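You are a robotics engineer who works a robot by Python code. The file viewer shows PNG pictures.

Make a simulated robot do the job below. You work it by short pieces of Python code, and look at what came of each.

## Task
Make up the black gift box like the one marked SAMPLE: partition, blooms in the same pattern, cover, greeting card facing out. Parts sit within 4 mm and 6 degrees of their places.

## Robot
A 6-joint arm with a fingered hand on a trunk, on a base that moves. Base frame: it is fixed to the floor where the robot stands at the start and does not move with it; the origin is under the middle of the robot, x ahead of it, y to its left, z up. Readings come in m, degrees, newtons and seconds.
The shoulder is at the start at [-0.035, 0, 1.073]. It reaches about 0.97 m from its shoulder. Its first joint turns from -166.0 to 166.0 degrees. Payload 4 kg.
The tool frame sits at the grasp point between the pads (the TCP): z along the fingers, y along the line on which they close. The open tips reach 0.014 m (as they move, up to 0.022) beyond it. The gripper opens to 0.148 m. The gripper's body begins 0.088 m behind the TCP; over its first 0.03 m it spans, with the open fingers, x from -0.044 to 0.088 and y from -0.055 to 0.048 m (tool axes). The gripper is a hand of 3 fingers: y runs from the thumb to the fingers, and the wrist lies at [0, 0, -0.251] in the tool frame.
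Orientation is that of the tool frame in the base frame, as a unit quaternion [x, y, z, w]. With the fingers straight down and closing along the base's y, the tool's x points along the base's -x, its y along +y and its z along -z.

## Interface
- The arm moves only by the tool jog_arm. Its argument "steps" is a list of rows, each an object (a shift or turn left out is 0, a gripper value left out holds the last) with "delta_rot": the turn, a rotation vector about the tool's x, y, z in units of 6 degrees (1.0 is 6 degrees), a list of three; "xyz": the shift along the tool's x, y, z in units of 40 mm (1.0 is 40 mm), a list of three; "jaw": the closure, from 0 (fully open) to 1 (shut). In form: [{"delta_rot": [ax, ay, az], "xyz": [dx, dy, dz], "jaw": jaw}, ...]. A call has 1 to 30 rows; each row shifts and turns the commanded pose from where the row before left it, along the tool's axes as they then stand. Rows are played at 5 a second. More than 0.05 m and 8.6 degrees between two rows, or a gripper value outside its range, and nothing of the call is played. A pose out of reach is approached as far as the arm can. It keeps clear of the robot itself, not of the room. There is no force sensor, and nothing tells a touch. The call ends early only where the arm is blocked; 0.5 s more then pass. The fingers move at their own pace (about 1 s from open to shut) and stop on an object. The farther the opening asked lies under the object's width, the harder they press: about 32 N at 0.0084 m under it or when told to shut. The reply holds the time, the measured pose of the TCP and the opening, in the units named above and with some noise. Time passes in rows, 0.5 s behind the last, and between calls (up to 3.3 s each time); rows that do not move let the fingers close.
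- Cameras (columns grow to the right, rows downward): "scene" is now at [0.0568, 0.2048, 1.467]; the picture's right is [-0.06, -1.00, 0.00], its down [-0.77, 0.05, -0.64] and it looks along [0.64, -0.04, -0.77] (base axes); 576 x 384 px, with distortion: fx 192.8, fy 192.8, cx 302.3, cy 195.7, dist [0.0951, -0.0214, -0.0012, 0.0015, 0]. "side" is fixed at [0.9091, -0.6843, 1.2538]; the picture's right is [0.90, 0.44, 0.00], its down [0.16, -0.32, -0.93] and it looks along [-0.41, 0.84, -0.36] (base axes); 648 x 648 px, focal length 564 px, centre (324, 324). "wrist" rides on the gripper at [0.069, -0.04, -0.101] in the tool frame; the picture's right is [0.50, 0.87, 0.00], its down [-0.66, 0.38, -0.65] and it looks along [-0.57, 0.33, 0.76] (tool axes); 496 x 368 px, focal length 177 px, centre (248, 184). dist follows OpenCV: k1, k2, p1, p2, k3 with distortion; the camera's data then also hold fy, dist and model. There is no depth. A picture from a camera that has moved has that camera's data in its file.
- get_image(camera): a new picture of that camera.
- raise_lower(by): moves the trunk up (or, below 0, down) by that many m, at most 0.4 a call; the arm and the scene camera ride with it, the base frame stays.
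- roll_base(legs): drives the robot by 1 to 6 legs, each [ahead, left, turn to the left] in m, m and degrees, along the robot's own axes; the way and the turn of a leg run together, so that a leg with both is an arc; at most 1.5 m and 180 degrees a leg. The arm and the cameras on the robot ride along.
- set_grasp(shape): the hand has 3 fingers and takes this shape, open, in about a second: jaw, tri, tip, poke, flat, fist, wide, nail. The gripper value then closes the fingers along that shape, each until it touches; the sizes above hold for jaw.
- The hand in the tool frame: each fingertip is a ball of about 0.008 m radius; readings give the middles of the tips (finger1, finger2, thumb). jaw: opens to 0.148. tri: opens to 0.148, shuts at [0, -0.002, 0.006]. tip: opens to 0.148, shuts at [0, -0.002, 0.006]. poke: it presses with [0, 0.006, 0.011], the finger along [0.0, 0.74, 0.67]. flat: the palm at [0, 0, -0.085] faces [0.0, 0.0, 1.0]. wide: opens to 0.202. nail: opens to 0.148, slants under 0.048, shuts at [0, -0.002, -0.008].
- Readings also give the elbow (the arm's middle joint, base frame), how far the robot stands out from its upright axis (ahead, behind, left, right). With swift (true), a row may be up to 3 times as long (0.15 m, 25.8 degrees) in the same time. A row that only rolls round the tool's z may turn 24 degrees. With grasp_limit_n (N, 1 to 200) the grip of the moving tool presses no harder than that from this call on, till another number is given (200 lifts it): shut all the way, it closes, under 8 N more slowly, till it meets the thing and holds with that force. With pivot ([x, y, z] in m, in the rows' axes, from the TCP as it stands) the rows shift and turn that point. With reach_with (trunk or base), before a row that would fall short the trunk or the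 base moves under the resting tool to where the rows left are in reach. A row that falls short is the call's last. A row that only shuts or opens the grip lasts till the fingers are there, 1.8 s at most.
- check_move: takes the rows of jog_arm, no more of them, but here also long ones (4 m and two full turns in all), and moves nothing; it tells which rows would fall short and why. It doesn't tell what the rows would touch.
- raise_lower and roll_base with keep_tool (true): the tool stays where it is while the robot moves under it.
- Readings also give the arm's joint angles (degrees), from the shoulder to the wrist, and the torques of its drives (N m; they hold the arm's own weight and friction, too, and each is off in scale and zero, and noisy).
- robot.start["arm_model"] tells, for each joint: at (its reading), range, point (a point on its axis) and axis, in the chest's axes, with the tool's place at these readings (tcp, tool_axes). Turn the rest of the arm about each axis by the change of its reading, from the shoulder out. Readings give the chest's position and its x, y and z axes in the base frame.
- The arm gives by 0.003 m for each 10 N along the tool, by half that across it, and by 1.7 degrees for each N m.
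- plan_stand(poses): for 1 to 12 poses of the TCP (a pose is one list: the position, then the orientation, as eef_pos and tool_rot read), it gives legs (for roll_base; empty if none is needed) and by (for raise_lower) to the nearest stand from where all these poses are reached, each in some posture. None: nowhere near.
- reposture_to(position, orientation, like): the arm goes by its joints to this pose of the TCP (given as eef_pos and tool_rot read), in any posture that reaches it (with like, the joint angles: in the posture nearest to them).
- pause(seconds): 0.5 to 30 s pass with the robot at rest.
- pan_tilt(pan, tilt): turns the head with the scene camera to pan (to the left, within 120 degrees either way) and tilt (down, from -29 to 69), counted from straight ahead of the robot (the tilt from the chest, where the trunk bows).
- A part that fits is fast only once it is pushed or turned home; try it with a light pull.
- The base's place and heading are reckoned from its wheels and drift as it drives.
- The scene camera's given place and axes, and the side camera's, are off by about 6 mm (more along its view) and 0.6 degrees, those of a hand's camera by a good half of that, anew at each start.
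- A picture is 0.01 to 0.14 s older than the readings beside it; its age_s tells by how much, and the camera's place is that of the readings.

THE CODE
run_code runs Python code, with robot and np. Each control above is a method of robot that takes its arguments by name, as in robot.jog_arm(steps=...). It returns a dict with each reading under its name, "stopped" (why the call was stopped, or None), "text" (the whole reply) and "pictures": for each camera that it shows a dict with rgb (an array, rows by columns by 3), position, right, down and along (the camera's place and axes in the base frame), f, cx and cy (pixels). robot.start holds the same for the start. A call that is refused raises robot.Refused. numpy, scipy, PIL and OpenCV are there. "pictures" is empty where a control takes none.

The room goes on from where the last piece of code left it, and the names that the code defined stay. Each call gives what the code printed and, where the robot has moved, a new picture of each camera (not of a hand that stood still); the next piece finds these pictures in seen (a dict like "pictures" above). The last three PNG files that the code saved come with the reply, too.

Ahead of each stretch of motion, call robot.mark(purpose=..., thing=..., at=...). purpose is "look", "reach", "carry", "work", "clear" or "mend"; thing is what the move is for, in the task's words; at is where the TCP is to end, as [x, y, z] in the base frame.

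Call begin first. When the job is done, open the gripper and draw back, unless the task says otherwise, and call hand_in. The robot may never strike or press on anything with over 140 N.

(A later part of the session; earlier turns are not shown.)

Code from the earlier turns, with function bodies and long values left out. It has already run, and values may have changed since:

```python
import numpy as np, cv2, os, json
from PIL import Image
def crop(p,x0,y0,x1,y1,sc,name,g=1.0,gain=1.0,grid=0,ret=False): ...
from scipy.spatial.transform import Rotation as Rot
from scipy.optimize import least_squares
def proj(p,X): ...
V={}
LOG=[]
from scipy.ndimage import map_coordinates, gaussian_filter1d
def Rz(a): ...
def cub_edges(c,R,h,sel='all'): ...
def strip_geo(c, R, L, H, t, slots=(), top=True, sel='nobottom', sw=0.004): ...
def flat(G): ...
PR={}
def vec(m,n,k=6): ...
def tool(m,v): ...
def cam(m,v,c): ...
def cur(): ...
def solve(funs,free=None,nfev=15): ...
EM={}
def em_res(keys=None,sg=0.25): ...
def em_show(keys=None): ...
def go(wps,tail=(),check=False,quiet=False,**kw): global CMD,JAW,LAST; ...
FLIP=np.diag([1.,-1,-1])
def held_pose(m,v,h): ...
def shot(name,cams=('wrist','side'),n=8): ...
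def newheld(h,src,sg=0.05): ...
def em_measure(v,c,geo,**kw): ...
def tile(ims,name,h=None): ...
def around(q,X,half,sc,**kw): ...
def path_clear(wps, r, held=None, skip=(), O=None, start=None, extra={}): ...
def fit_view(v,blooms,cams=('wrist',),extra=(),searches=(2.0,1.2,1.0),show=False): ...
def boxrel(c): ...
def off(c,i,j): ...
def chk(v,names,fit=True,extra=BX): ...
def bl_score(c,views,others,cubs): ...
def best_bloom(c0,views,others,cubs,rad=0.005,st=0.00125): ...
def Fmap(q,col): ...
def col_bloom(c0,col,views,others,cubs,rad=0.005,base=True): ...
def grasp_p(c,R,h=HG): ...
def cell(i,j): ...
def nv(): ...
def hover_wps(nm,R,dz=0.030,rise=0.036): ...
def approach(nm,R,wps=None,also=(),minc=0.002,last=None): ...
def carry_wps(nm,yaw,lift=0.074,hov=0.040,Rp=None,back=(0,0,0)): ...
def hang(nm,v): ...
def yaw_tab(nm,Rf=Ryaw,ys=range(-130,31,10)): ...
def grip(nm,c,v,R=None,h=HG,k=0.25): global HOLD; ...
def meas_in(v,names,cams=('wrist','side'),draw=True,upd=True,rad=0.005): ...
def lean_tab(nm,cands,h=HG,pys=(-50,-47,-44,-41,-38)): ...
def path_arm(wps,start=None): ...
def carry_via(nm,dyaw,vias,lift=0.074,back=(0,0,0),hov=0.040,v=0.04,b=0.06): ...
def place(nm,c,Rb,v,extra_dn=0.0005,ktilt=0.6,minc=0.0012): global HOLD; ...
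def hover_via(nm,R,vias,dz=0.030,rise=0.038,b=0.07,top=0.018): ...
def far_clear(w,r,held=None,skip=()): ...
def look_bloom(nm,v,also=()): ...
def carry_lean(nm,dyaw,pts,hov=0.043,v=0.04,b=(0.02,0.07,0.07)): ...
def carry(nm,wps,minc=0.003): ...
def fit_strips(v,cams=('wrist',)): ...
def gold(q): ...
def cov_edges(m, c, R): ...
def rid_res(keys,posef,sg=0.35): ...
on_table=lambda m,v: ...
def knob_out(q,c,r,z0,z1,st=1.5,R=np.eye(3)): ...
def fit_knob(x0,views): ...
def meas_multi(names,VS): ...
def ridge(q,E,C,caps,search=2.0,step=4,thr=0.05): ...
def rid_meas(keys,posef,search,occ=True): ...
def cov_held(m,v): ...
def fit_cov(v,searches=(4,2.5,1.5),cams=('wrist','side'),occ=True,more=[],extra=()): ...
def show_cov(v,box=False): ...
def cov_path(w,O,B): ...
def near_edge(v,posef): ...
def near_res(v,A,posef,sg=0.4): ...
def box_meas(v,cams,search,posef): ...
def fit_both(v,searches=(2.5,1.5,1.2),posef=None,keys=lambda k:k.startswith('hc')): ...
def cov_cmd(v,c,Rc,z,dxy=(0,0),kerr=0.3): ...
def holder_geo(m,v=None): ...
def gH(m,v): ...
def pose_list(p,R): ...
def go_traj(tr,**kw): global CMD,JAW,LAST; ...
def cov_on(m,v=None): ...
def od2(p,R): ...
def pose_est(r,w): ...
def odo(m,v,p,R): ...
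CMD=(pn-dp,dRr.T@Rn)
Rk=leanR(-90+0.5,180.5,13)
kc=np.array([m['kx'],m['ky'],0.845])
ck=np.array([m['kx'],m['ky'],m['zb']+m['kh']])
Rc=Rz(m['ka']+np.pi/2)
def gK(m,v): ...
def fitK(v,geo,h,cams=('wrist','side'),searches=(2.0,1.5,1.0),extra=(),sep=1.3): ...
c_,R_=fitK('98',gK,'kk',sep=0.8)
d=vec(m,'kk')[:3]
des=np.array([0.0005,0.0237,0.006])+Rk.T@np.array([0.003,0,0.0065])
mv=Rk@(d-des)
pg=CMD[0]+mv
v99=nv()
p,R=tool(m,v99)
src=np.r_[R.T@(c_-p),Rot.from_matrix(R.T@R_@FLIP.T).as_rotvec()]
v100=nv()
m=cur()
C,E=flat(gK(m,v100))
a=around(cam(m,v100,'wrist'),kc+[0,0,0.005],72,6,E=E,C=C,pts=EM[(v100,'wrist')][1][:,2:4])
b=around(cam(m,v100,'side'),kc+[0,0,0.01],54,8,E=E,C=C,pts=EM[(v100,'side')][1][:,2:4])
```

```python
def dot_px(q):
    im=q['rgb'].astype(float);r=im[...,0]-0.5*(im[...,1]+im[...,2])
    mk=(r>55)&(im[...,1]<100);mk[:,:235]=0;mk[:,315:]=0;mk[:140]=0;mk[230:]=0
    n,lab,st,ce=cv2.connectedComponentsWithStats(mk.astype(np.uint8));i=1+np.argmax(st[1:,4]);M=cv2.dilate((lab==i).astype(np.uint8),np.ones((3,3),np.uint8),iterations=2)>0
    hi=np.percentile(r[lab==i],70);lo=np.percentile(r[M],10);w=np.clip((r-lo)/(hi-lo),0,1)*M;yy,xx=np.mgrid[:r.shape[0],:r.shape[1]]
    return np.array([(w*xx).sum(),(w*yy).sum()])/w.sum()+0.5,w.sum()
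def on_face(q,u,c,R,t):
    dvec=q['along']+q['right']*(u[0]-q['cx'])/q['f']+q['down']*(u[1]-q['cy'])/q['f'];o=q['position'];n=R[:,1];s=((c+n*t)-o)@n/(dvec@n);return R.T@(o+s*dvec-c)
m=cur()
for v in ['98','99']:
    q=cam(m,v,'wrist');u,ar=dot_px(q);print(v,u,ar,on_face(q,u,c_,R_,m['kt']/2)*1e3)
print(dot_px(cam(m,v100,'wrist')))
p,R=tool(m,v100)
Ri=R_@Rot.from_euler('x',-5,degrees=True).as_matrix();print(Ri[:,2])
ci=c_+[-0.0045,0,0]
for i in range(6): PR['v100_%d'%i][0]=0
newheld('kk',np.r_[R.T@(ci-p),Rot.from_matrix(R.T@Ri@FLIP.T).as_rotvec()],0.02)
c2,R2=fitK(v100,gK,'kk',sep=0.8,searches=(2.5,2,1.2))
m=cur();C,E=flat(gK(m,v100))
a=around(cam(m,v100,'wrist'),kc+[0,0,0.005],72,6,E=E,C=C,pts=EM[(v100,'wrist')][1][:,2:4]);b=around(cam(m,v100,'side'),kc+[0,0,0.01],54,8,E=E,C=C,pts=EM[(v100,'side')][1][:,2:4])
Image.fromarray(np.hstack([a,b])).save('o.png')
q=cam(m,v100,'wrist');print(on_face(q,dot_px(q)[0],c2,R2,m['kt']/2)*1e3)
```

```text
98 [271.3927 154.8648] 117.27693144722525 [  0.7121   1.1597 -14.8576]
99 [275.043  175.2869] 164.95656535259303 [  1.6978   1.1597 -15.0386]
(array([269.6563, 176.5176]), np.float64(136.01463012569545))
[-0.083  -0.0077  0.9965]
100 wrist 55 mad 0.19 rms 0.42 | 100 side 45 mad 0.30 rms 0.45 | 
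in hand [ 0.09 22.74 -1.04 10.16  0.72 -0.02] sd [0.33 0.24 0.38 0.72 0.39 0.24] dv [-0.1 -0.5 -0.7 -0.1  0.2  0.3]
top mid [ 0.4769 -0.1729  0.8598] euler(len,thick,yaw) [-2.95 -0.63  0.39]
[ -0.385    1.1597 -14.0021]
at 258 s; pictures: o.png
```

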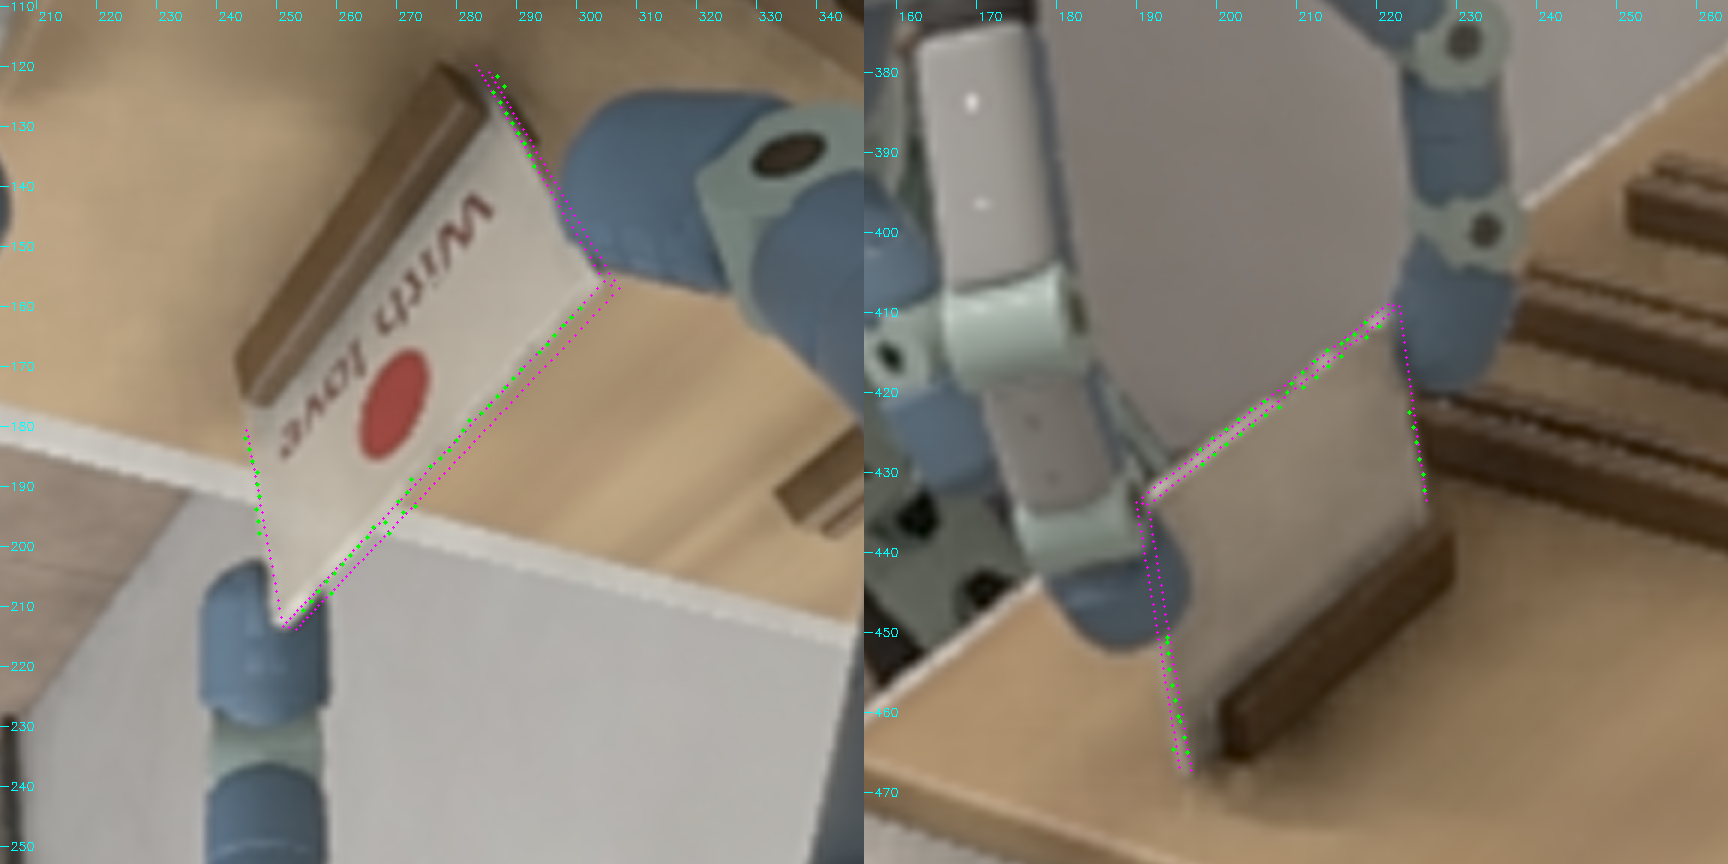

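```python
def ball_ring(q,c,r=0.008,n=40):
    d=c-q['position'];d/=np.linalg.norm(d);a=np.cross(d,[0,0,1.]);a/=np.linalg.norm(a);b=np.cross(d,a);t=np.linspace(0,2*np.pi,n)
    return proj(q,c+r*(np.cos(t)[:,None]*a+np.sin(t)[:,None]*b))
shot('100b',('wrist','side'),n=16)
m=cur();ims=[]
for v in['99','100b']:
    p,R=tool(m,v);T=[p+R@np.array(t) for t in V[v]['r']['fingertips']];row=[]
    for cn,items in(('wrist',[(T[0],28,10),(T[1],20,14)]),('side',[(T[0],14,20),(T[1],14,20)])):
        q=cam(m,v,cn)
        for X,half,sc in items:
            row.append(cv2.resize(around(q,X,half,sc,pts=np.vstack([ball_ring(q,t) for t in T[:2]])),(480,480)))
    ims.append(np.hstack(row))
Image.fromarray(np.vstack(ims)).save('o.png')
print(V['100b']['r'])
```

```text
{'stopped': None, 't': 257.9, 'eef_pos': [0.4601, -0.172, 0.8541], 'tool_rot': [0.699, 0.706, 0.081, 0.081], 'gripper_width': 0.0747, 'shape': 'jaw', 'fingertips': [[0.04, 0.0227, 0.0063], [-0.0401, 0.0229, 0.0063], [0.0002, -0.0437, 0.0061]], 'joint angles': [40.4, 26.8, 0.0, 111.0, 32.2, 28.3, -68.0], 'joint torques': [2.44, -17.29, 0.07, -4.87, 0.15, 0.03, 0.0], 'elbow': [0.2469, -0.0031, 1.3579], "joints allow a turn about the tool's z of": [240.0, -100.0], 'trunk travel left (down, up)': [-0.225, 0.092], 'robot x, y, heading': [0.079, 0.1316, -0.1], 'stands out': [0.425, 0.302, 0.339, 0.371], 'chest position': [0.0136, 0.1286, 1.0779], 'chest axes': [[0.9857, -0.0045, -0.1687], [0.0046, 1.0, 0.0], [0.1687, -0.0008, 0.9857]], 'head pan, tilt': [-3.7, 50.1]}
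at 258 s; pictures: o.png
```

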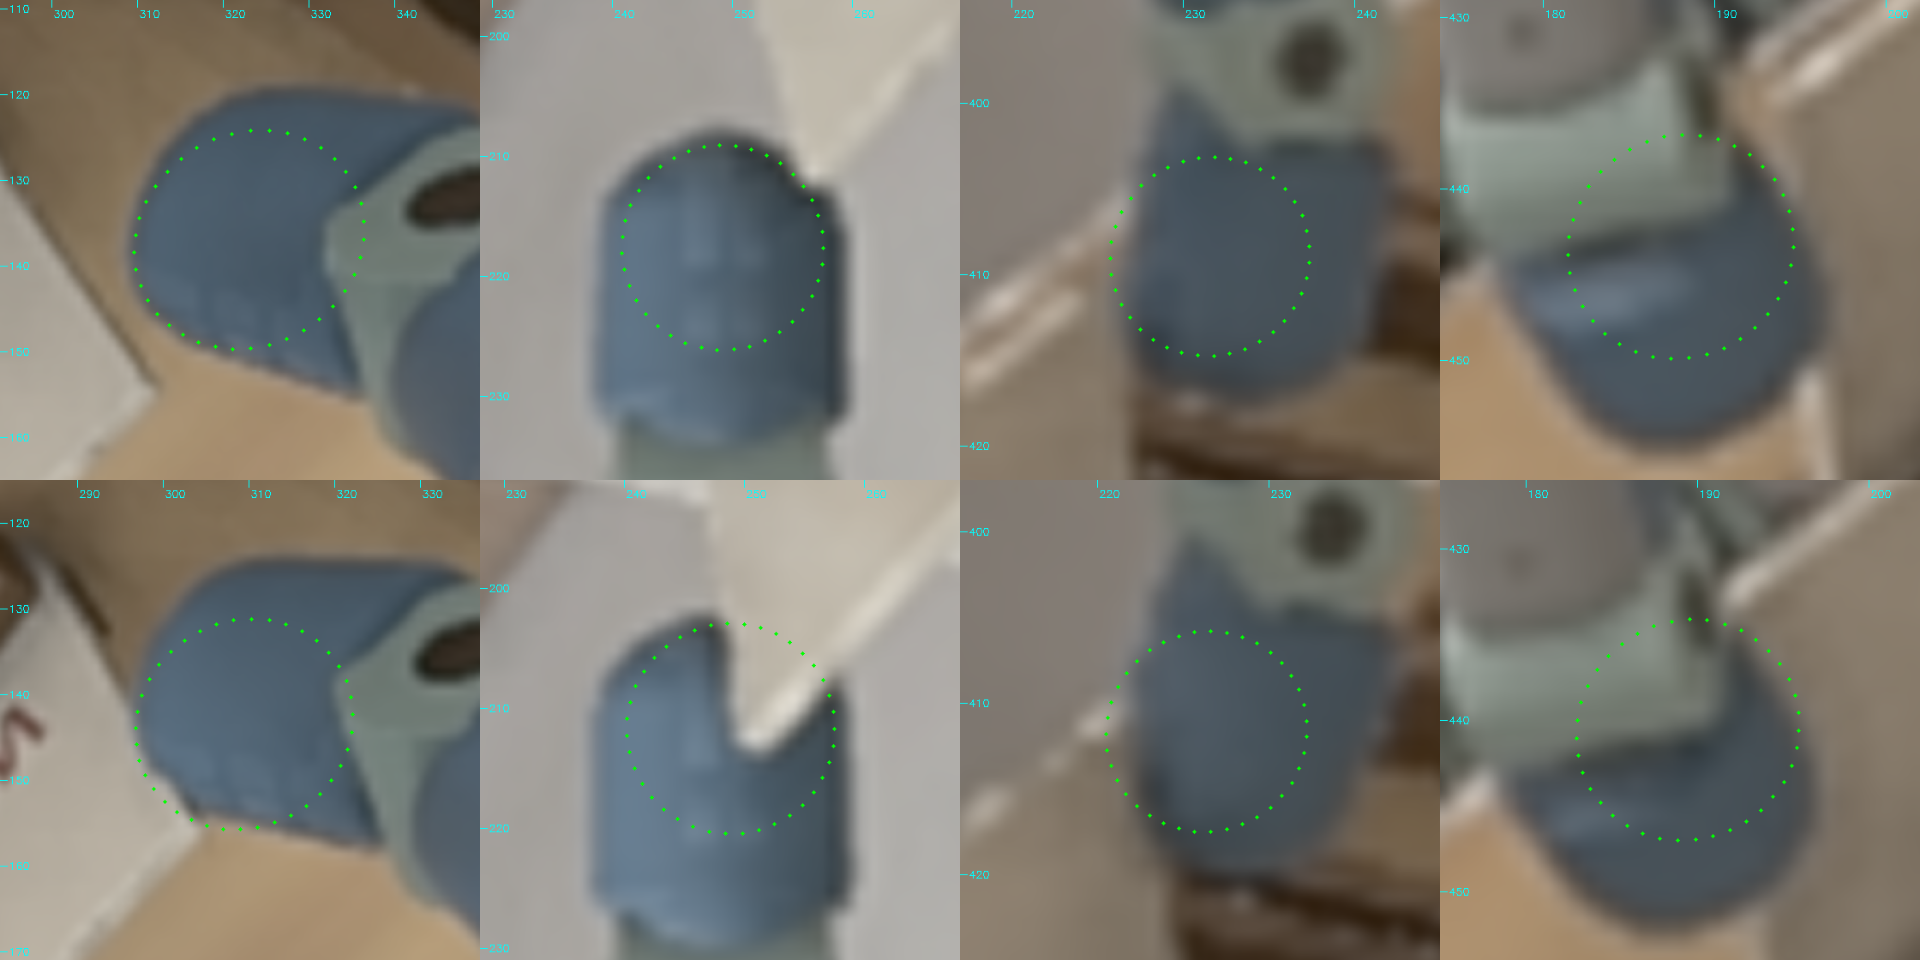

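```python
pl=CMD[0]+[0.002,0,0.0065]
robot.mark(purpose='carry',thing='greeting card',at=[float(x) for x in pl])
go([dict(p=pl,v=0.005)])
v101=nv();shot(v101,('wrist','side'),n=12)
def gK(m,v):
    c,R=held_pose(m,v,'kk');C,E=strip_geo(c,R,m['kl'],m['kh'],m['kt'],sel='all')
    rail=[(np.array([m['kx']+s*0.0055,m['ky'],m['zb']+0.006]),Rz(m['ka']+np.pi/2),np.array([0.031,0.003,0.007])) for s in(-1,1)]
    return {'box':(C+rail,E)}
c2,R2=fitK(v101,gK,'kk',sep=0.8,searches=(2.5,2,1.2))
def showK(v,geo,cams=('wrist','side')):
    m=cur();C,E=flat(geo(m,v));c,R=held_pose(m,v,'kk');X=c-R[:,2]*0.02;ims=[]
    for cn in cams:
        ims.append(around(cam(m,v,cn),X,*((72,6) if cn=='wrist' else(54,8)),E=E,C=C,pts=EM[(v,cn)][1][:,2:4] if (v,cn) in EM else None))
    Image.fromarray(np.hstack(ims)).save('o.png')
    q=cam(m,v,'wrist');u,ar=dot_px(q);print('dot',u,round(ar),on_face(q,u,c,R,m['kt']/2)*1e3)
showK(v101,gK)
```

```text
2 rows t 259.1 tcp [ 0.4562 -0.1739  0.8604] err [-2.6 -2.4 -0.6] rerr [-0.13 -0.11 -0.27] jaw 0.516 w 0.0738 [[0.0398, 0.0222, 0.0067], [-0.0398, 0.0206, 0.0062], [0.0002, -0.0437, 0.0061]] q [40.4, 26.2, 0.0, 110.7, 31.3, 29.0, -67.0] tq [2.14, -17.94, 0.24, -5.59, 0.1, 0.04, -0.03]
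101 wrist 54 mad 0.34 rms 0.52 | 101 side 50 mad 0.22 rms 0.29 | 
in hand [-0.77 21.54 -0.68  9.22  0.91  0.99] sd [0.32 0.23 0.38 0.59 0.4  0.22] dv [ 0.3 -0.2 -0.6  0.   0.   0.3]
top mid [ 0.4773 -0.1748  0.8653] euler(len,thick,yaw) [-3.88 -0.91 -0.6 ]
dot [268.3693 175.7459] 138 [  0.1033   1.1597 -14.2687]
at 259 s; pictures: scene, wrist, side, o.png
```

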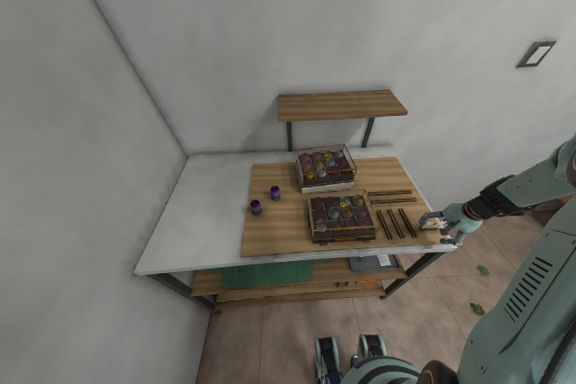

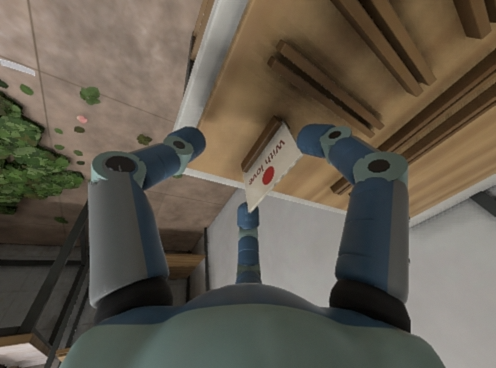

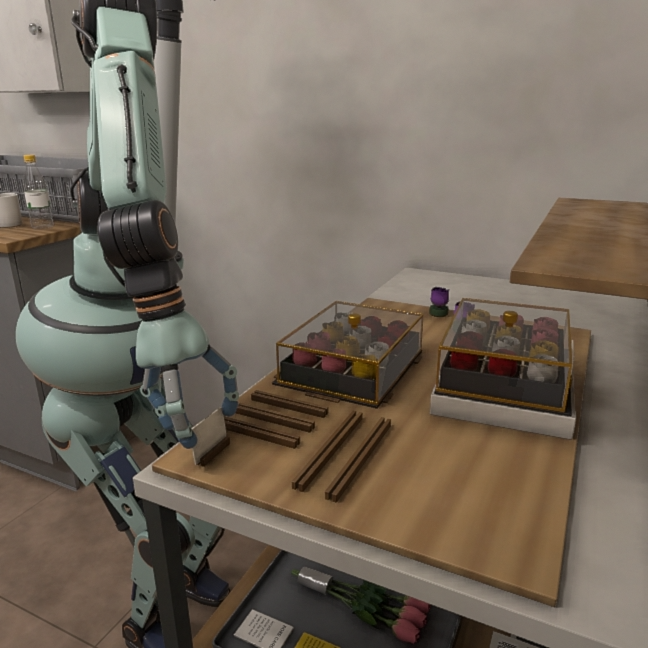

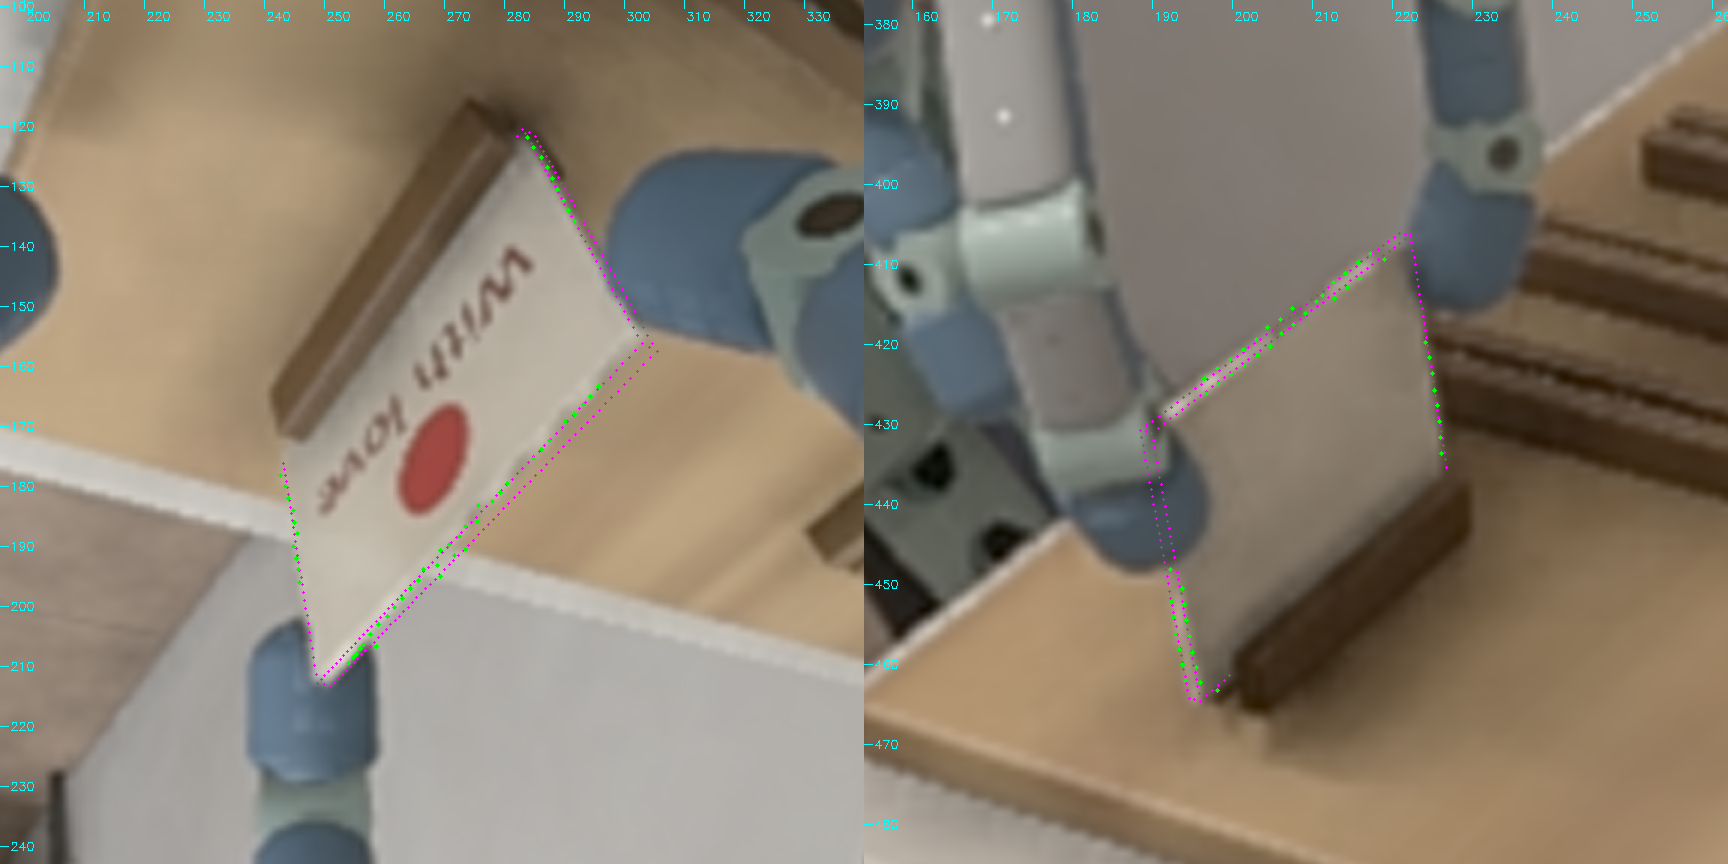

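```python
m=cur();print({k:round(m[k],5) for k in m if k in('st','lt','kt','sl','ll','sh')})
for i,(r,p,R,c,j) in enumerate(LOG):
    if j>0.45:
        ft=np.array(r['fingertips']);rr=np.hypot(ft[:,0],ft[:,1])
        print(i,r['t'],round(j,3),'w',r['gripper_width'],np.round(ft*1e3,1).tolist(),'r',np.round(rr*1e3,1),'nom',round(82-74*j,1))
```

```text
{'sl': np.float64(0.15854), 'sh': np.float64(0.0335), 'll': np.float64(0.2146), 'st': np.float64(0.00325), 'kt': np.float64(0.00232)}
Traceback (most recent call last):
  File "code156", line 3, in <module>
    for i,(r,p,R,c,j) in enumerate(LOG):
          ^^^^^^^^^^^
ValueError: not enough values to unpack (expected 5, got 3)
at 259 s; pictures: none, as the robot has not moved
```

```python
last=None
for i,e in enumerate(LOG):
    r=e[0];j=e[4] if len(e)>4 else np.nan
    ft=np.array(r['fingertips']);rr=np.hypot(ft[:,0],ft[:,1])
    if rr.mean()<0.05 and (last is None or abs(ft-last).max()>0.0003):
        print(i,r['t'],r['shape'],round(j,3),'w',r['gripper_width'],np.round(ft*1e3,1).tolist(),'r',np.round(rr*1e3,1))
    last=ft
```

```text
314 [[19.5, 12.2, 5.1], [-18.0, 11.2, 5.9], [-0.2, -23.3, 6.1]] r [23.  21.2 23.3]
24 51.9 jaw 0.965 w 0.0085 [[7.1, 4.5, 3.6], [-6.2, 3.9, 4.1], [0.0, -9.7, 5.2]] r [8.4 7.3 9.7]
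25 54.9 jaw 0.965 w 0.0075 [[6.7, 3.6, 3.9], [-6.9, 3.4, 4.0], [0.0, -9.7, 5.2]] r [7.6 7.7 9.7]
27 57.5 jaw 0.965 w 0.0074 [[6.7, 3.6, 3.9], [-7.1, 3.8, 5.1], [0.4, -10.6, 5.3]] r [ 7.6  8.1 10.6]
28 58.6 jaw 0.905 w 0.0133 [[9.7, 5.0, 5.1], [-10.5, 5.2, 4.9], [0.1, -13.3, 5.2]] r [10.9 11.7 13.3]
29 62.1 jaw 0.8 w 0.0298 [[19.0, 11.4, 4.5], [-20.4, 10.6, 5.5], [-0.4, -23.6, 5.8]] r [22.2 23.  23.6]
30 63.6 jaw 0.965 w 0.011 [[7.3, 4.9, 2.5], [-6.0, 5.1, 2.9], [-0.3, -9.7, 4.4]] r [8.8 7.9 9.7]
31 66.5 jaw 0.965 w 0.0094 [[6.4, 5.4, 2.9], [-5.9, 4.4, 3.1], [0.2, -9.8, 4.5]] r [8.4 7.4 9.8]
34 70.1 jaw 0.905 w 0.0131 [[8.5, 6.2, 2.7], [-8.3, 5.7, 3.8], [0.4, -12.0, 5.6]] r [10.5 10.1 12. ]
35 74.0 jaw 0.608 w 0.0578 [[32.4, 17.4, 6.4], [-32.0, 17.7, 5.5], [0.1, -37.0, 6.1]] r [36.8 36.6 37. ]
36 75.6 jaw 0.608 w 0.0578 [[32.4, 17.4, 6.4], [-32.3, 18.8, 6.6], [0.1, -37.0, 6.1]] r [36.8 37.4 37. ]
38 78.2 jaw 0.757 w 0.0399 [[23.6, 14.0, 5.9], [-23.0, 12.8, 5.0], [0.4, -26.2, 5.6]] r [27.4 26.3 26.2]
39 81.4 jaw 0.757 w 0.0391 [[23.6, 14.0, 5.9], [-22.5, 13.0, 5.9], [0.4, -26.2, 5.6]] r [27.4 26.  26.2]
40 82.9 jaw 0.757 w 0.0392 [[23.6, 14.0, 5.9], [-22.5, 13.0, 5.9], [-0.6, -27.3, 4.3]] r [27.4 26.  27.3]
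41 84.3 jaw 0.608 w 0.0606 [[32.5, 18.1, 6.8], [-32.6, 18.5, 5.8], [0.0, -38.1, 5.8]] r [37.2 37.5 38.1]
42 89.5 jaw 0.757 w 0.0478 [[25.4, 14.4, 7.0], [-23.3, 14.1, 7.0], [-0.1, -34.1, 5.9]] r [29.2 27.2 34.1]
43 98.9 jaw 0.757 w 0.0444 [[23.7, 13.4, 6.2], [-24.0, 13.2, 5.1], [-0.6, -30.3, 5.2]] r [27.2 27.4 30.3]
44 99.6 jaw 0.757 w 0.0447 [[23.7, 13.4, 6.2], [-22.9, 11.7, 4.8], [-0.6, -30.3, 5.2]] r [27.2 25.7 30.3]
45 100.7 jaw 0.608 w 0.0578 [[32.2, 17.5, 6.2], [-31.9, 17.9, 5.8], [-0.3, -35.8, 6.3]] r [36.6 36.6 35.8]
46 102.8 jaw 0.757 w 0.0394 [[24.1, 14.2, 4.9], [-22.6, 13.1, 6.7], [0.3, -26.7, 6.3]] r [28.  26.1 26.7]
47 103.7 jaw 0.757 w 0.0407 [[24.1, 14.2, 4.9], [-22.6, 13.1, 6.7], [0.1, -26.6, 5.0]] r [28.  26.1 26.6]
48 104.8 jaw 0.608 w 0.0575 [[31.6, 18.0, 6.0], [-31.8, 18.6, 6.1], [-0.4, -36.7, 5.7]] r [36.4 36.8 36.7]
50 110.0 jaw 0.757 w 0.04 [[24.1, 14.2, 6.0], [-23.4, 14.2, 6.1], [0.0, -26.9, 5.6]] r [28.  27.4 26.9]
51 113.2 jaw 0.757 w 0.0393 [[24.1, 14.2, 6.0], [-22.9, 12.6, 6.1], [0.0, -26.9, 5.6]] r [28.  26.1 26.9]
52 114.7 jaw 0.757 w 0.0401 [[23.8, 14.3, 5.4], [-23.4, 12.9, 5.8], [0.6, -28.2, 6.0]] r [27.8 26.7 28.2]
53 115.8 jaw 0.608 w 0.0572 [[32.5, 17.7, 6.0], [-31.8, 17.7, 6.2], [-0.5, -37.6, 5.8]] r [37.  36.4 37.6]
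55 121.3 jaw 0.757 w 0.0405 [[24.7, 13.9, 5.6], [-24.3, 14.4, 5.2], [0.8, -26.5, 6.6]] r [28.3 28.2 26.5]
56 124.4 jaw 0.757 w 0.039 [[23.7, 14.5, 5.8], [-24.3, 14.4, 5.2], [0.8, -26.5, 6.6]] r [27.8 28.2 26.5]
57 125.9 jaw 0.757 w 0.039 [[25.3, 13.6, 6.0], [-24.3, 14.2, 5.7], [0.8, -26.5, 6.6]] r [28.7 28.1 26.5]
58 127.1 jaw 0.608 w 0.0586 [[32.6, 19.0, 6.0], [-32.0, 18.6, 6.2], [0.0, -38.0, 6.7]] r [37.7 37.  38. ]
59 130.2 jaw 0.608 w 0.0584 [[32.6, 19.0, 6.0], [-32.0, 18.6, 6.2], [-0.3, -37.3, 6.5]] r [37.7 37.  37.3]
60 132.6 jaw 0.757 w 0.0403 [[24.3, 13.5, 5.1], [-22.7, 14.2, 4.7], [0.1, -27.2, 5.8]] r [27.8 26.8 27.2]
61 136.0 jaw 0.757 w 0.0402 [[23.3, 14.5, 6.0], [-23.6, 14.5, 6.1], [0.1, -27.2, 5.8]] r [27.4 27.7 27.2]
62 137.5 jaw 0.757 w 0.0388 [[23.5, 15.7, 5.6], [-24.2, 14.2, 7.0], [0.1, -27.2, 5.8]] r [28.3 28.1 27.2]
63 138.7 jaw 0.608 w 0.0581 [[32.0, 17.3, 6.0], [-31.2, 17.8, 6.2], [-0.1, -38.1, 5.8]] r [36.4 35.9 38.1]
64 142.5 jaw 0.608 w 0.0576 [[32.0, 17.3, 6.0], [-31.2, 17.8, 6.2], [-0.2, -37.6, 5.8]] r [36.4 35.9 37.6]
65 144.8 jaw 0.757 w 0.0408 [[24.0, 14.3, 4.2], [-24.3, 13.8, 4.9], [0.4, -25.9, 4.9]] r [27.9 27.9 25.9]
66 148.7 jaw 0.757 w 0.0395 [[23.5, 12.9, 4.9], [-22.6, 13.3, 5.1], [-0.2, -26.7, 6.1]] r [26.8 26.2 26.7]
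67 150.1 jaw 0.757 w 0.0392 [[24.1, 15.2, 5.0], [-24.2, 14.4, 5.1], [-0.2, -26.7, 6.1]] r [28.5 28.2 26.7]
68 151.4 jaw 0.608 w 0.0586 [[33.3, 19.1, 6.5], [-31.6, 18.1, 4.7], [-0.3, -37.4, 5.8]] r [38.4 36.4 37.4]
69 155.1 jaw 0.608 w 0.0583 [[31.7, 18.5, 5.6], [-31.6, 18.1, 4.7], [-0.3, -37.4, 5.8]] r [36.7 36.4 37.4]
70 157.3 jaw 0.757 w 0.0388 [[24.4, 14.1, 6.2], [-23.8, 14.9, 6.3], [0.1, -26.5, 6.3]] r [28.2 28.1 26.5]
71 161.2 jaw 0.757 w 0.0397 [[22.8, 13.9, 4.5], [-23.4, 13.4, 5.5], [-0.4, -25.8, 4.1]] r [26.7 27.  25.8]
72 162.5 jaw 0.757 w 0.0383 [[23.8, 14.0, 5.6], [-24.3, 13.9, 6.1], [-0.9, -25.6, 6.3]] r [27.6 28.  25.6]
73 163.6 jaw 0.608 w 0.0573 [[32.4, 17.9, 5.8], [-31.6, 18.3, 6.0], [0.5, -37.0, 5.9]] r [37.  36.5 37. ]
75 169.2 jaw 0.757 w 0.0389 [[24.1, 13.6, 5.3], [-22.6, 13.6, 4.1], [-0.7, -26.7, 5.8]] r [27.7 26.4 26.7]
76 173.0 jaw 0.757 w 0.0377 [[24.1, 13.6, 5.3], [-23.1, 14.0, 5.6], [0.2, -26.2, 6.1]] r [27.7 27.  26.2]
77 174.4 jaw 0.757 w 0.0387 [[24.1, 13.6, 5.3], [-24.3, 13.4, 6.0], [0.4, -26.8, 5.4]] r [27.7 27.7 26.8]
78 175.5 jaw 0.608 w 0.0582 [[31.9, 19.0, 5.6], [-32.3, 17.7, 6.1], [0.2, -37.3, 5.9]] r [37.1 36.8 37.3]
80 180.4 jaw 0.757 w 0.0409 [[23.4, 13.3, 4.8], [-22.8, 13.3, 5.0], [0.1, -27.3, 5.1]] r [26.9 26.4 27.3]
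81 182.9 jaw 0.757 w 0.0396 [[23.4, 12.8, 6.3], [-23.2, 14.3, 4.7], [0.3, -26.5, 5.9]] r [26.7 27.3 26.5]
82 184.2 jaw 0.757 w 0.0402 [[23.2, 13.8, 4.8], [-24.4, 13.6, 6.3], [0.3, -26.5, 5.9]] r [27.  27.9 26.5]
83 185.4 jaw 0.608 w 0.0587 [[33.1, 19.0, 5.5], [-32.0, 18.0, 6.4], [0.5, -37.6, 6.7]] r [38.2 36.7 37.6]
85 190.6 jaw 0.757 w 0.0419 [[23.6, 13.8, 4.6], [-24.0, 14.1, 4.9], [-0.1, -27.8, 4.6]] r [27.3 27.8 27.8]
86 194.7 jaw 0.757 w 0.0406 [[24.3, 15.3, 5.3], [-24.2, 13.4, 5.5], [0.0, -27.0, 6.3]] r [28.7 27.7 27. ]
87 196.1 jaw 0.757 w 0.0387 [[24.4, 13.8, 5.9], [-23.3, 13.5, 5.7], [-1.3, -29.0, 5.8]] r [28.  26.9 29. ]
88 197.2 jaw 0.608 w 0.0565 [[32.3, 18.7, 6.6], [-32.3, 18.7, 5.9], [0.1, -36.3, 6.1]] r [37.3 37.3 36.3]
90 203.6 jaw 0.757 w 0.0382 [[24.5, 14.4, 6.2], [-22.8, 13.0, 5.7], [-0.1, -27.3, 5.7]] r [28.4 26.2 27.3]
92 208.8 jaw 0.757 w 0.0386 [[24.5, 14.4, 6.2], [-22.8, 13.0, 5.7], [0.9, -27.9, 6.2]] r [28.4 26.2 27.9]
93 210.3 jaw 0.608 w 0.0583 [[32.2, 19.3, 6.1], [-33.1, 19.3, 6.3], [0.5, -36.7, 5.7]] r [37.5 38.3 36.7]
94 214.2 jaw 0.608 w 0.0571 [[32.2, 19.3, 6.1], [-32.5, 18.9, 6.0], [0.5, -36.7, 5.7]] r [37.5 37.6 36.7]
95 216.3 jaw 0.757 w 0.0395 [[24.4, 14.3, 5.7], [-23.5, 14.2, 5.6], [-0.3, -26.2, 5.4]] r [28.3 27.5 26.2]
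96 220.2 jaw 0.757 w 0.0391 [[24.4, 14.3, 5.7], [-22.5, 14.2, 6.8], [0.8, -26.0, 6.2]] r [28.3 26.6 26. ]
97 221.6 jaw 0.757 w 0.0384 [[23.5, 14.7, 5.7], [-24.4, 13.5, 5.9], [-0.4, -26.7, 6.3]] r [27.7 27.9 26.7]
98 223.1 jaw 0.608 w 0.0595 [[36.1, 21.0, 5.2], [-31.5, 18.1, 5.7], [0.3, -37.6, 5.5]] r [41.8 36.3 37.6]
99 226.0 jaw 0.608 w 0.0571 [[32.5, 19.1, 5.9], [-31.5, 18.1, 5.7], [0.3, -37.6, 5.5]] r [37.7 36.3 37.6]
100 228.3 jaw 0.757 w 0.0399 [[23.3, 13.1, 5.1], [-24.0, 13.0, 4.6], [-0.2, -26.9, 5.5]] r [26.7 27.3 26.9]
101 231.3 jaw 0.757 w 0.039 [[22.4, 12.5, 5.5], [-23.4, 14.0, 5.3], [-0.2, -26.9, 5.5]] r [25.7 27.3 26.9]
102 232.5 jaw 0.757 w 0.0396 [[23.6, 14.0, 6.3], [-24.7, 13.6, 6.9], [-0.2, -26.9, 5.5]] r [27.4 28.2 26.9]
103 233.5 jaw 0.608 w 0.0573 [[31.8, 18.1, 6.8], [-32.2, 18.1, 6.7], [0.0, -37.8, 5.8]] r [36.6 36.9 37.8]
104 237.0 jaw 0.608 w 0.0573 [[31.5, 19.1, 5.4], [-32.2, 18.1, 6.7], [0.0, -37.8, 5.8]] r [36.8 36.9 37.8]
105 239.5 jaw 0.899 w 0.0204 [[14.9, 9.6, 4.7], [-13.0, 7.3, 5.1], [-0.1, -16.3, 5.4]] r [17.7 14.9 16.3]
106 243.7 jaw 0.899 w 0.0205 [[14.9, 9.6, 4.7], [-13.5, 7.1, 4.2], [-0.1, -16.3, 5.4]] r [17.7 15.3 16.3]
110 249.7 jaw 0.608 w 0.0583 [[32.2, 18.7, 6.7], [-31.9, 18.1, 5.7], [0.7, -36.7, 6.0]] r [37.2 36.7 36.7]
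114 257.9 jaw 0.516 w 0.0747 [[40.0, 22.7, 6.3], [-40.1, 22.9, 6.3], [0.2, -43.7, 6.1]] r [46.  46.2 43.7]
115 259.1 jaw 0.516 w 0.0738 [[39.8, 22.2, 6.7], [-39.8, 20.6, 6.2], [0.2, -43.7, 6.1]] r [45.6 44.8 43.7]
at 259 s; pictures: none, as the robot has not moved
```

```python
m=cur();ims=[]
for v in['99','100b','101']:
    q=cam(m,v,'wrist');a=crop(q,232,108,302,188,8,'',g=0.6,grid=10,ret=True)
    q=cam(m,v,'side');b=crop(q,188,428,236,474,12,'',g=0.5,grid=10,ret=True)
    ims.append(np.vstack([a,cv2.resize(b,(a.shape[1],int(b.shape[0]*a.shape[1]/b.shape[1])))]))
Image.fromarray(np.hstack(ims)).save('o.png')
```

```text
at 259 s; pictures: o.png
```

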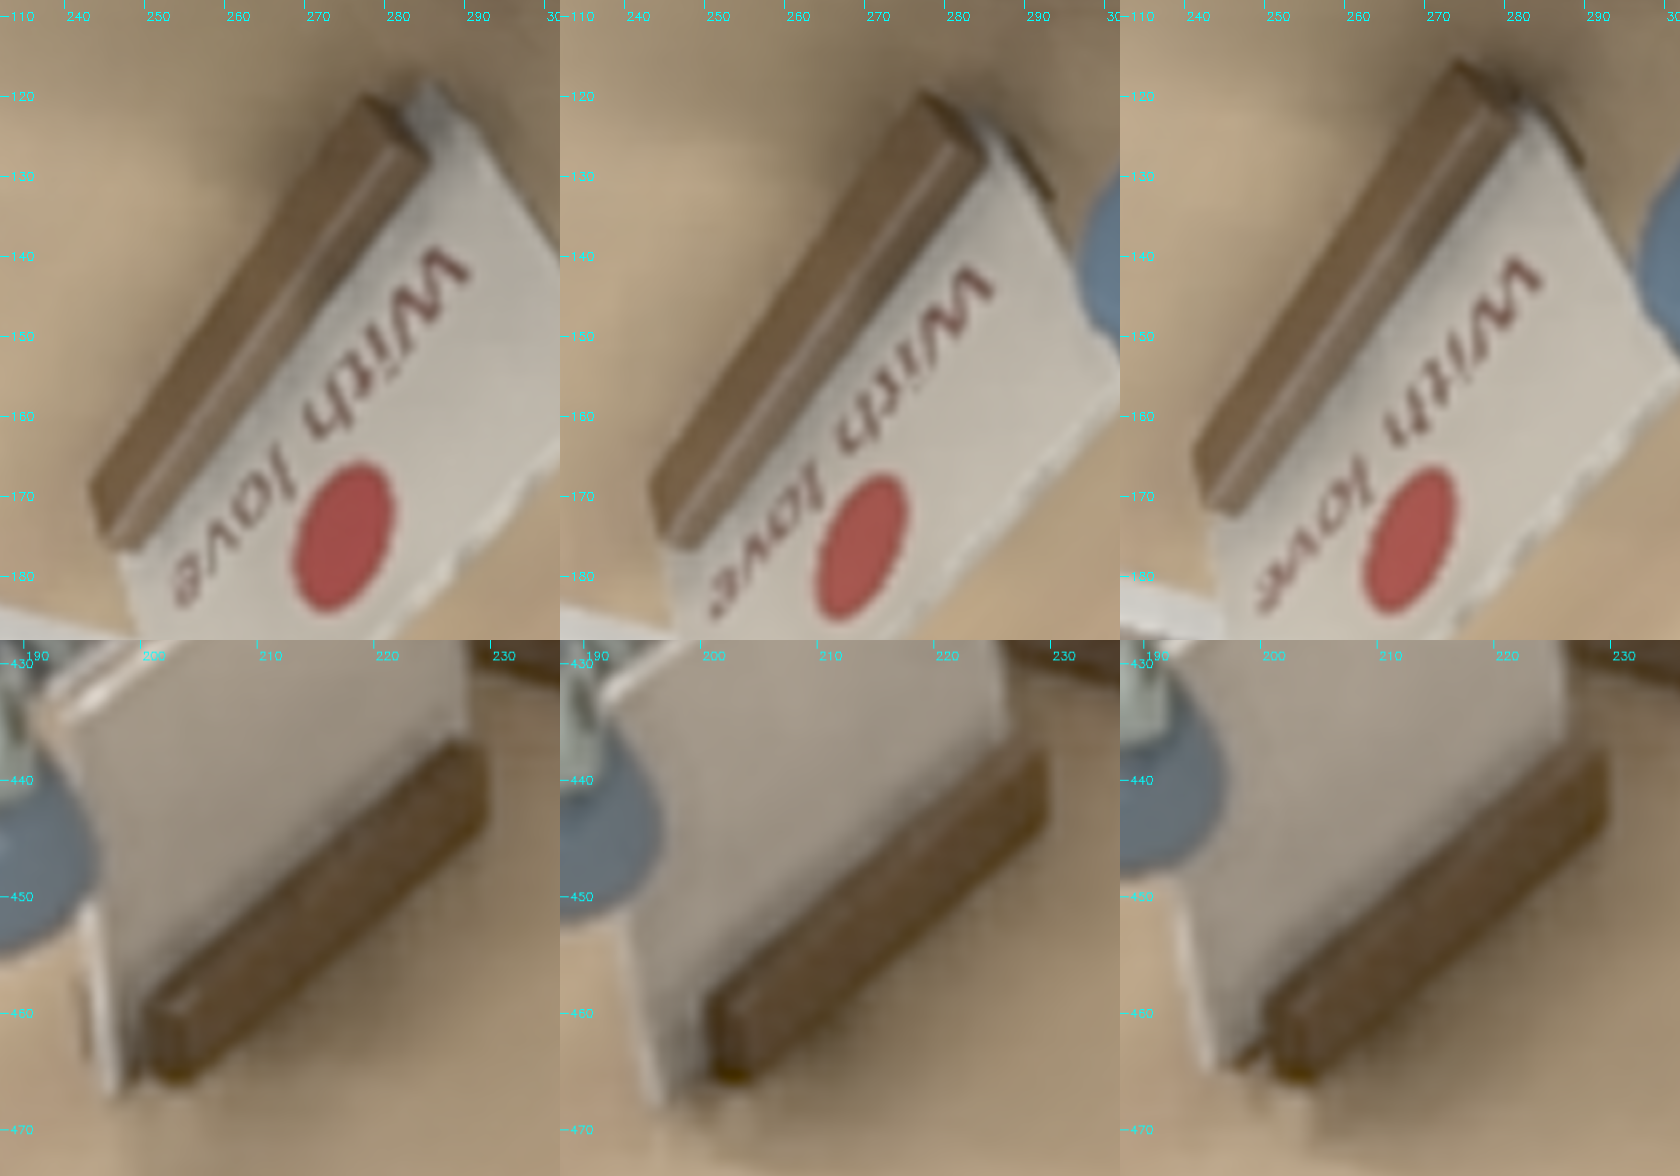

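```python
m=cur()
for k,val in dict(RLx=0.4817,RLy=-0.1729,RLg=0.006,RLw=0.004,RLh=0.012,RLl=0.060,RLa=0.01).items(): PR[k]=[val,val,0.01 if k!='RLa' else 0.03]
def rails(m):
    R=Rz(m['RLa']);C=[];E=[]
    for s in(-1,1):
        c=np.array([m['RLx'],m['RLy'],m['zb']+m['RLh']/2])+R@[s*(m['RLg']+m['RLw'])/2,0,0];h=np.array([m['RLw'],m['RLl'],m['RLh']])/2
        C.append((c,R,h));E+=cub_edges(c,R,h)
    return C,E
def ray(q,u): 
    d=q['along']+q['right']*(u[0]-q['cx'])/q['f']+q['down']*(u[1]-q['cy'])/q['f'];return q['position'],d
def atz(q,u,z): o,d=ray(q,u);return o+d*(z-o[2])/d[2]
def atx(q,u,x): o,d=ray(q,u);return o+d*(x-o[0])/d[0]
q=cam(m,'99','wrist')
a=atz(q,(277.3,119.5),m['zb']);b=atz(q,(243.0,168.5),m['zb']);print(a,b)
a2=atx(q,(281.8,125.8),a[0]);b2=atx(q,(245.3,175.5),b[0]);print(a2,b2)
print(atz(q,(285.6,127.8),a2[2]),atz(q,(248.8,177.0),b2[2]))
print('card corner',atz(q,(285,118),m['zb']))
q=cam(m,'99','side')
a=atz(q,(204.0,466.3),m['zb']);b=atz(q,(230,444.3),m['zb']);print(a,b,atx(q,(203.6,459.3),a[0]),atx(q,(229.6,437.3),b[0]),atz(q,(201,465.5),m['zb']))
print('card corner',atz(q,(198.3,467.3),m['zb']))
```

```text
[ 0.4729 -0.1404  0.8103] [ 0.4728 -0.199   0.8103]
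[ 0.4729 -0.14    0.8214] [ 0.4728 -0.1982  0.8214]
[ 0.477  -0.14    0.8214] [ 0.4772 -0.1988  0.8214]
card corner [ 0.4782 -0.1363  0.8103]
[ 0.4884 -0.201   0.8103] [ 0.4891 -0.1439  0.8103] [ 0.4884 -0.2004  0.8207] [ 0.4891 -0.1436  0.8214] [ 0.4838 -0.2013  0.8103]
card corner [ 0.4831 -0.206   0.8103]
at 259 s; pictures: none, as the robot has not moved
```

```python
LAST=robot.pause(seconds=1.5)
print(LAST['t'],LAST['fingertips'],LAST['gripper_width'])
v102=nv();shot(v102,('wrist','side'),n=12)
m=cur()
for v in['100','100b',v101,v102]: print(v,dot_px(cam(m,v,'wrist')))
def shift(a,b,box):
    x0,y0,x1,y1=box;A=a['rgb'].astype(np.float32).mean(2);B=b['rgb'].astype(np.float32).mean(2);A=cv2.GaussianBlur(A,(0,0),0.8);B=cv2.GaussianBlur(B,(0,0),0.8);yy,xx=np.mgrid[y0:y1,x0:x1]
    f=lambda s:(s[2]*map_coordinates(B,[yy+s[1],xx+s[0]],order=3)+s[3]-A[yy,xx]).ravel()
    return np.round(least_squares(f,[0,0,1,0],loss='soft_l1',f_scale=3).x[:2],2)
for a,b in[('100b',v101),(v101,v102)]:
    A,B=V[a]['wrist'],V[b]['wrist'];print(a,b,'f1',shift(A,B,(318,125,345,148)),'f2',shift(A,B,(235,222,262,245)),'thumb',shift(A,B,(168,135,192,158)),'W',shift(A,B,(276,139,288,151)),'e',shift(A,B,(249,177,257,187)),'corner',shift(A,B,(244,205,256,218)))
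```

```text
260.7 [[0.0398, 0.0222, 0.0067], [-0.0398, 0.0206, 0.0062], [0.0002, -0.0437, 0.0061]] 0.0738
100 (array([269.6563, 176.5176]), np.float64(136.01463012569545))
100b (array([269.6555, 176.5159]), np.float64(136.09538653366585))
101 (array([268.3693, 175.7459]), np.float64(138.15331189710614))
102 (array([268.358 , 175.7505]), np.float64(137.22461331540018))
100b 101 f1 [-0.38 -0.01] f2 [ 0.   -0.47] thumb [0.02 0.06] W [-0.49 -0.32] e [-1.33 -0.46] corner [-1.44 -0.45]
101 102 f1 [ 0. -0.] f2 [0. 0.] thumb [ 0. -0.] W [0.01 0.04] e [0.   0.01] corner [-0.   -0.01]
at 261 s; pictures: scene, wrist, side
```

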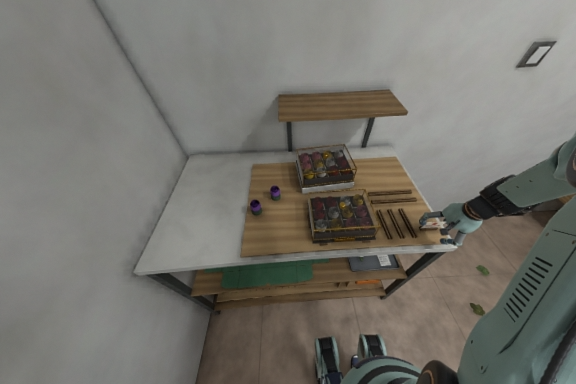

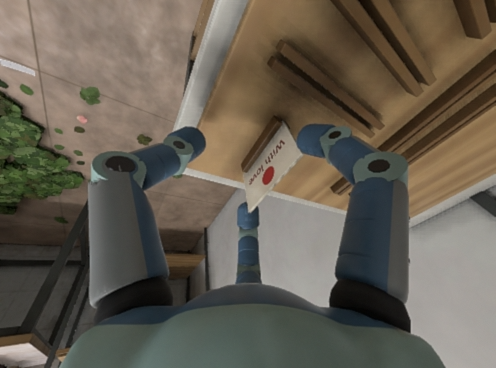

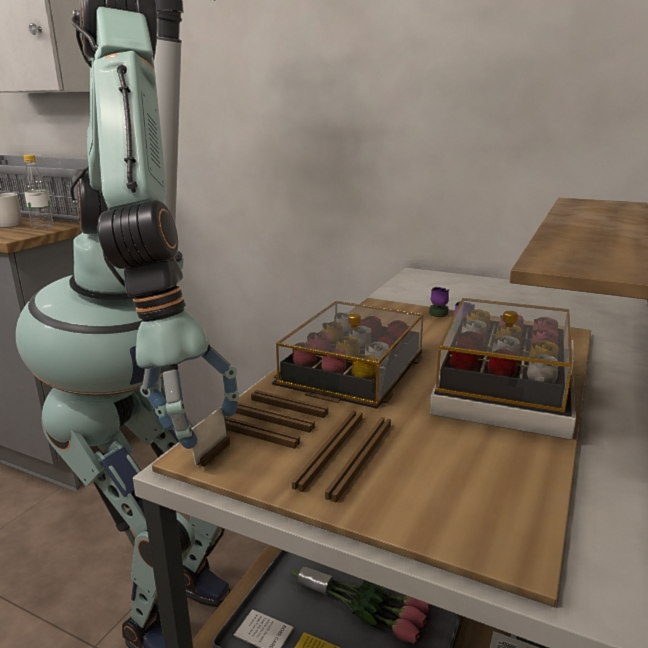

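```python
pl=CMD[0]+[0.004,0.001,-0.0058]
robot.mark(purpose='mend',thing='greeting card',at=[float(x) for x in pl])
go([dict(p=pl,v=0.005)])
v103=nv();shot(v103,('wrist','side'),n=12)
for a,b in[(v101,v103)]:
    A,B=V[a]['wrist'],V[b]['wrist'];print(a,b,'f1',shift(A,B,(318,125,345,148)),'f2',shift(A,B,(235,222,262,245)),'thumb',shift(A,B,(168,135,192,158)),'W',shift(A,B,(276,139,288,151)),'e',shift(A,B,(249,177,257,187)),'corner',shift(A,B,(244,205,256,218)))
c2,R2=fitK(v103,gK,'kk',sep=0.8,searches=(2.5,2,1.2));showK(v103,gK)
```

```text
2 rows t 261.4 tcp [ 0.4597 -0.1723  0.8549] err [-3.1 -1.8 -0.4] rerr [-0.06 -0.11 -0.24] jaw 0.516 w 0.0738 [[0.0398, 0.0222, 0.0067], [-0.0398, 0.0206, 0.0062], [0.0002, -0.0437, 0.0061]] q [39.9, 27.0, 0.0, 110.3, 31.5, 28.5, -66.8] tq [2.01, -17.96, 0.23, -5.17, 0.17, -0.11, -0.01]
101 103 f1 [-0.03 -0.  ] f2 [-0.   -0.01] thumb [0.01 0.02] W [-0.04 -0.43] e [ 0.01 -2.83] corner [0.02 0.37]
103 wrist 66 mad 0.45 rms 0.56 | 103 side 48 mad 0.08 rms 0.23 | 
in hand [-1.37 21.22 -0.78 10.43  0.99  1.61] sd [0.31 0.22 0.36 0.57 0.38 0.21] dv [-0.3 -0.4 -0.3 -0.1  0.1  0.2]
top mid [ 0.4799 -0.174   0.8601] euler(len,thick,yaw) [-2.67 -1.13 -1.18]
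dot [267.9299 175.8307] 154 [  0.7333   1.1597 -13.9193]
at 261 s; pictures: scene, wrist, side, o.png
```

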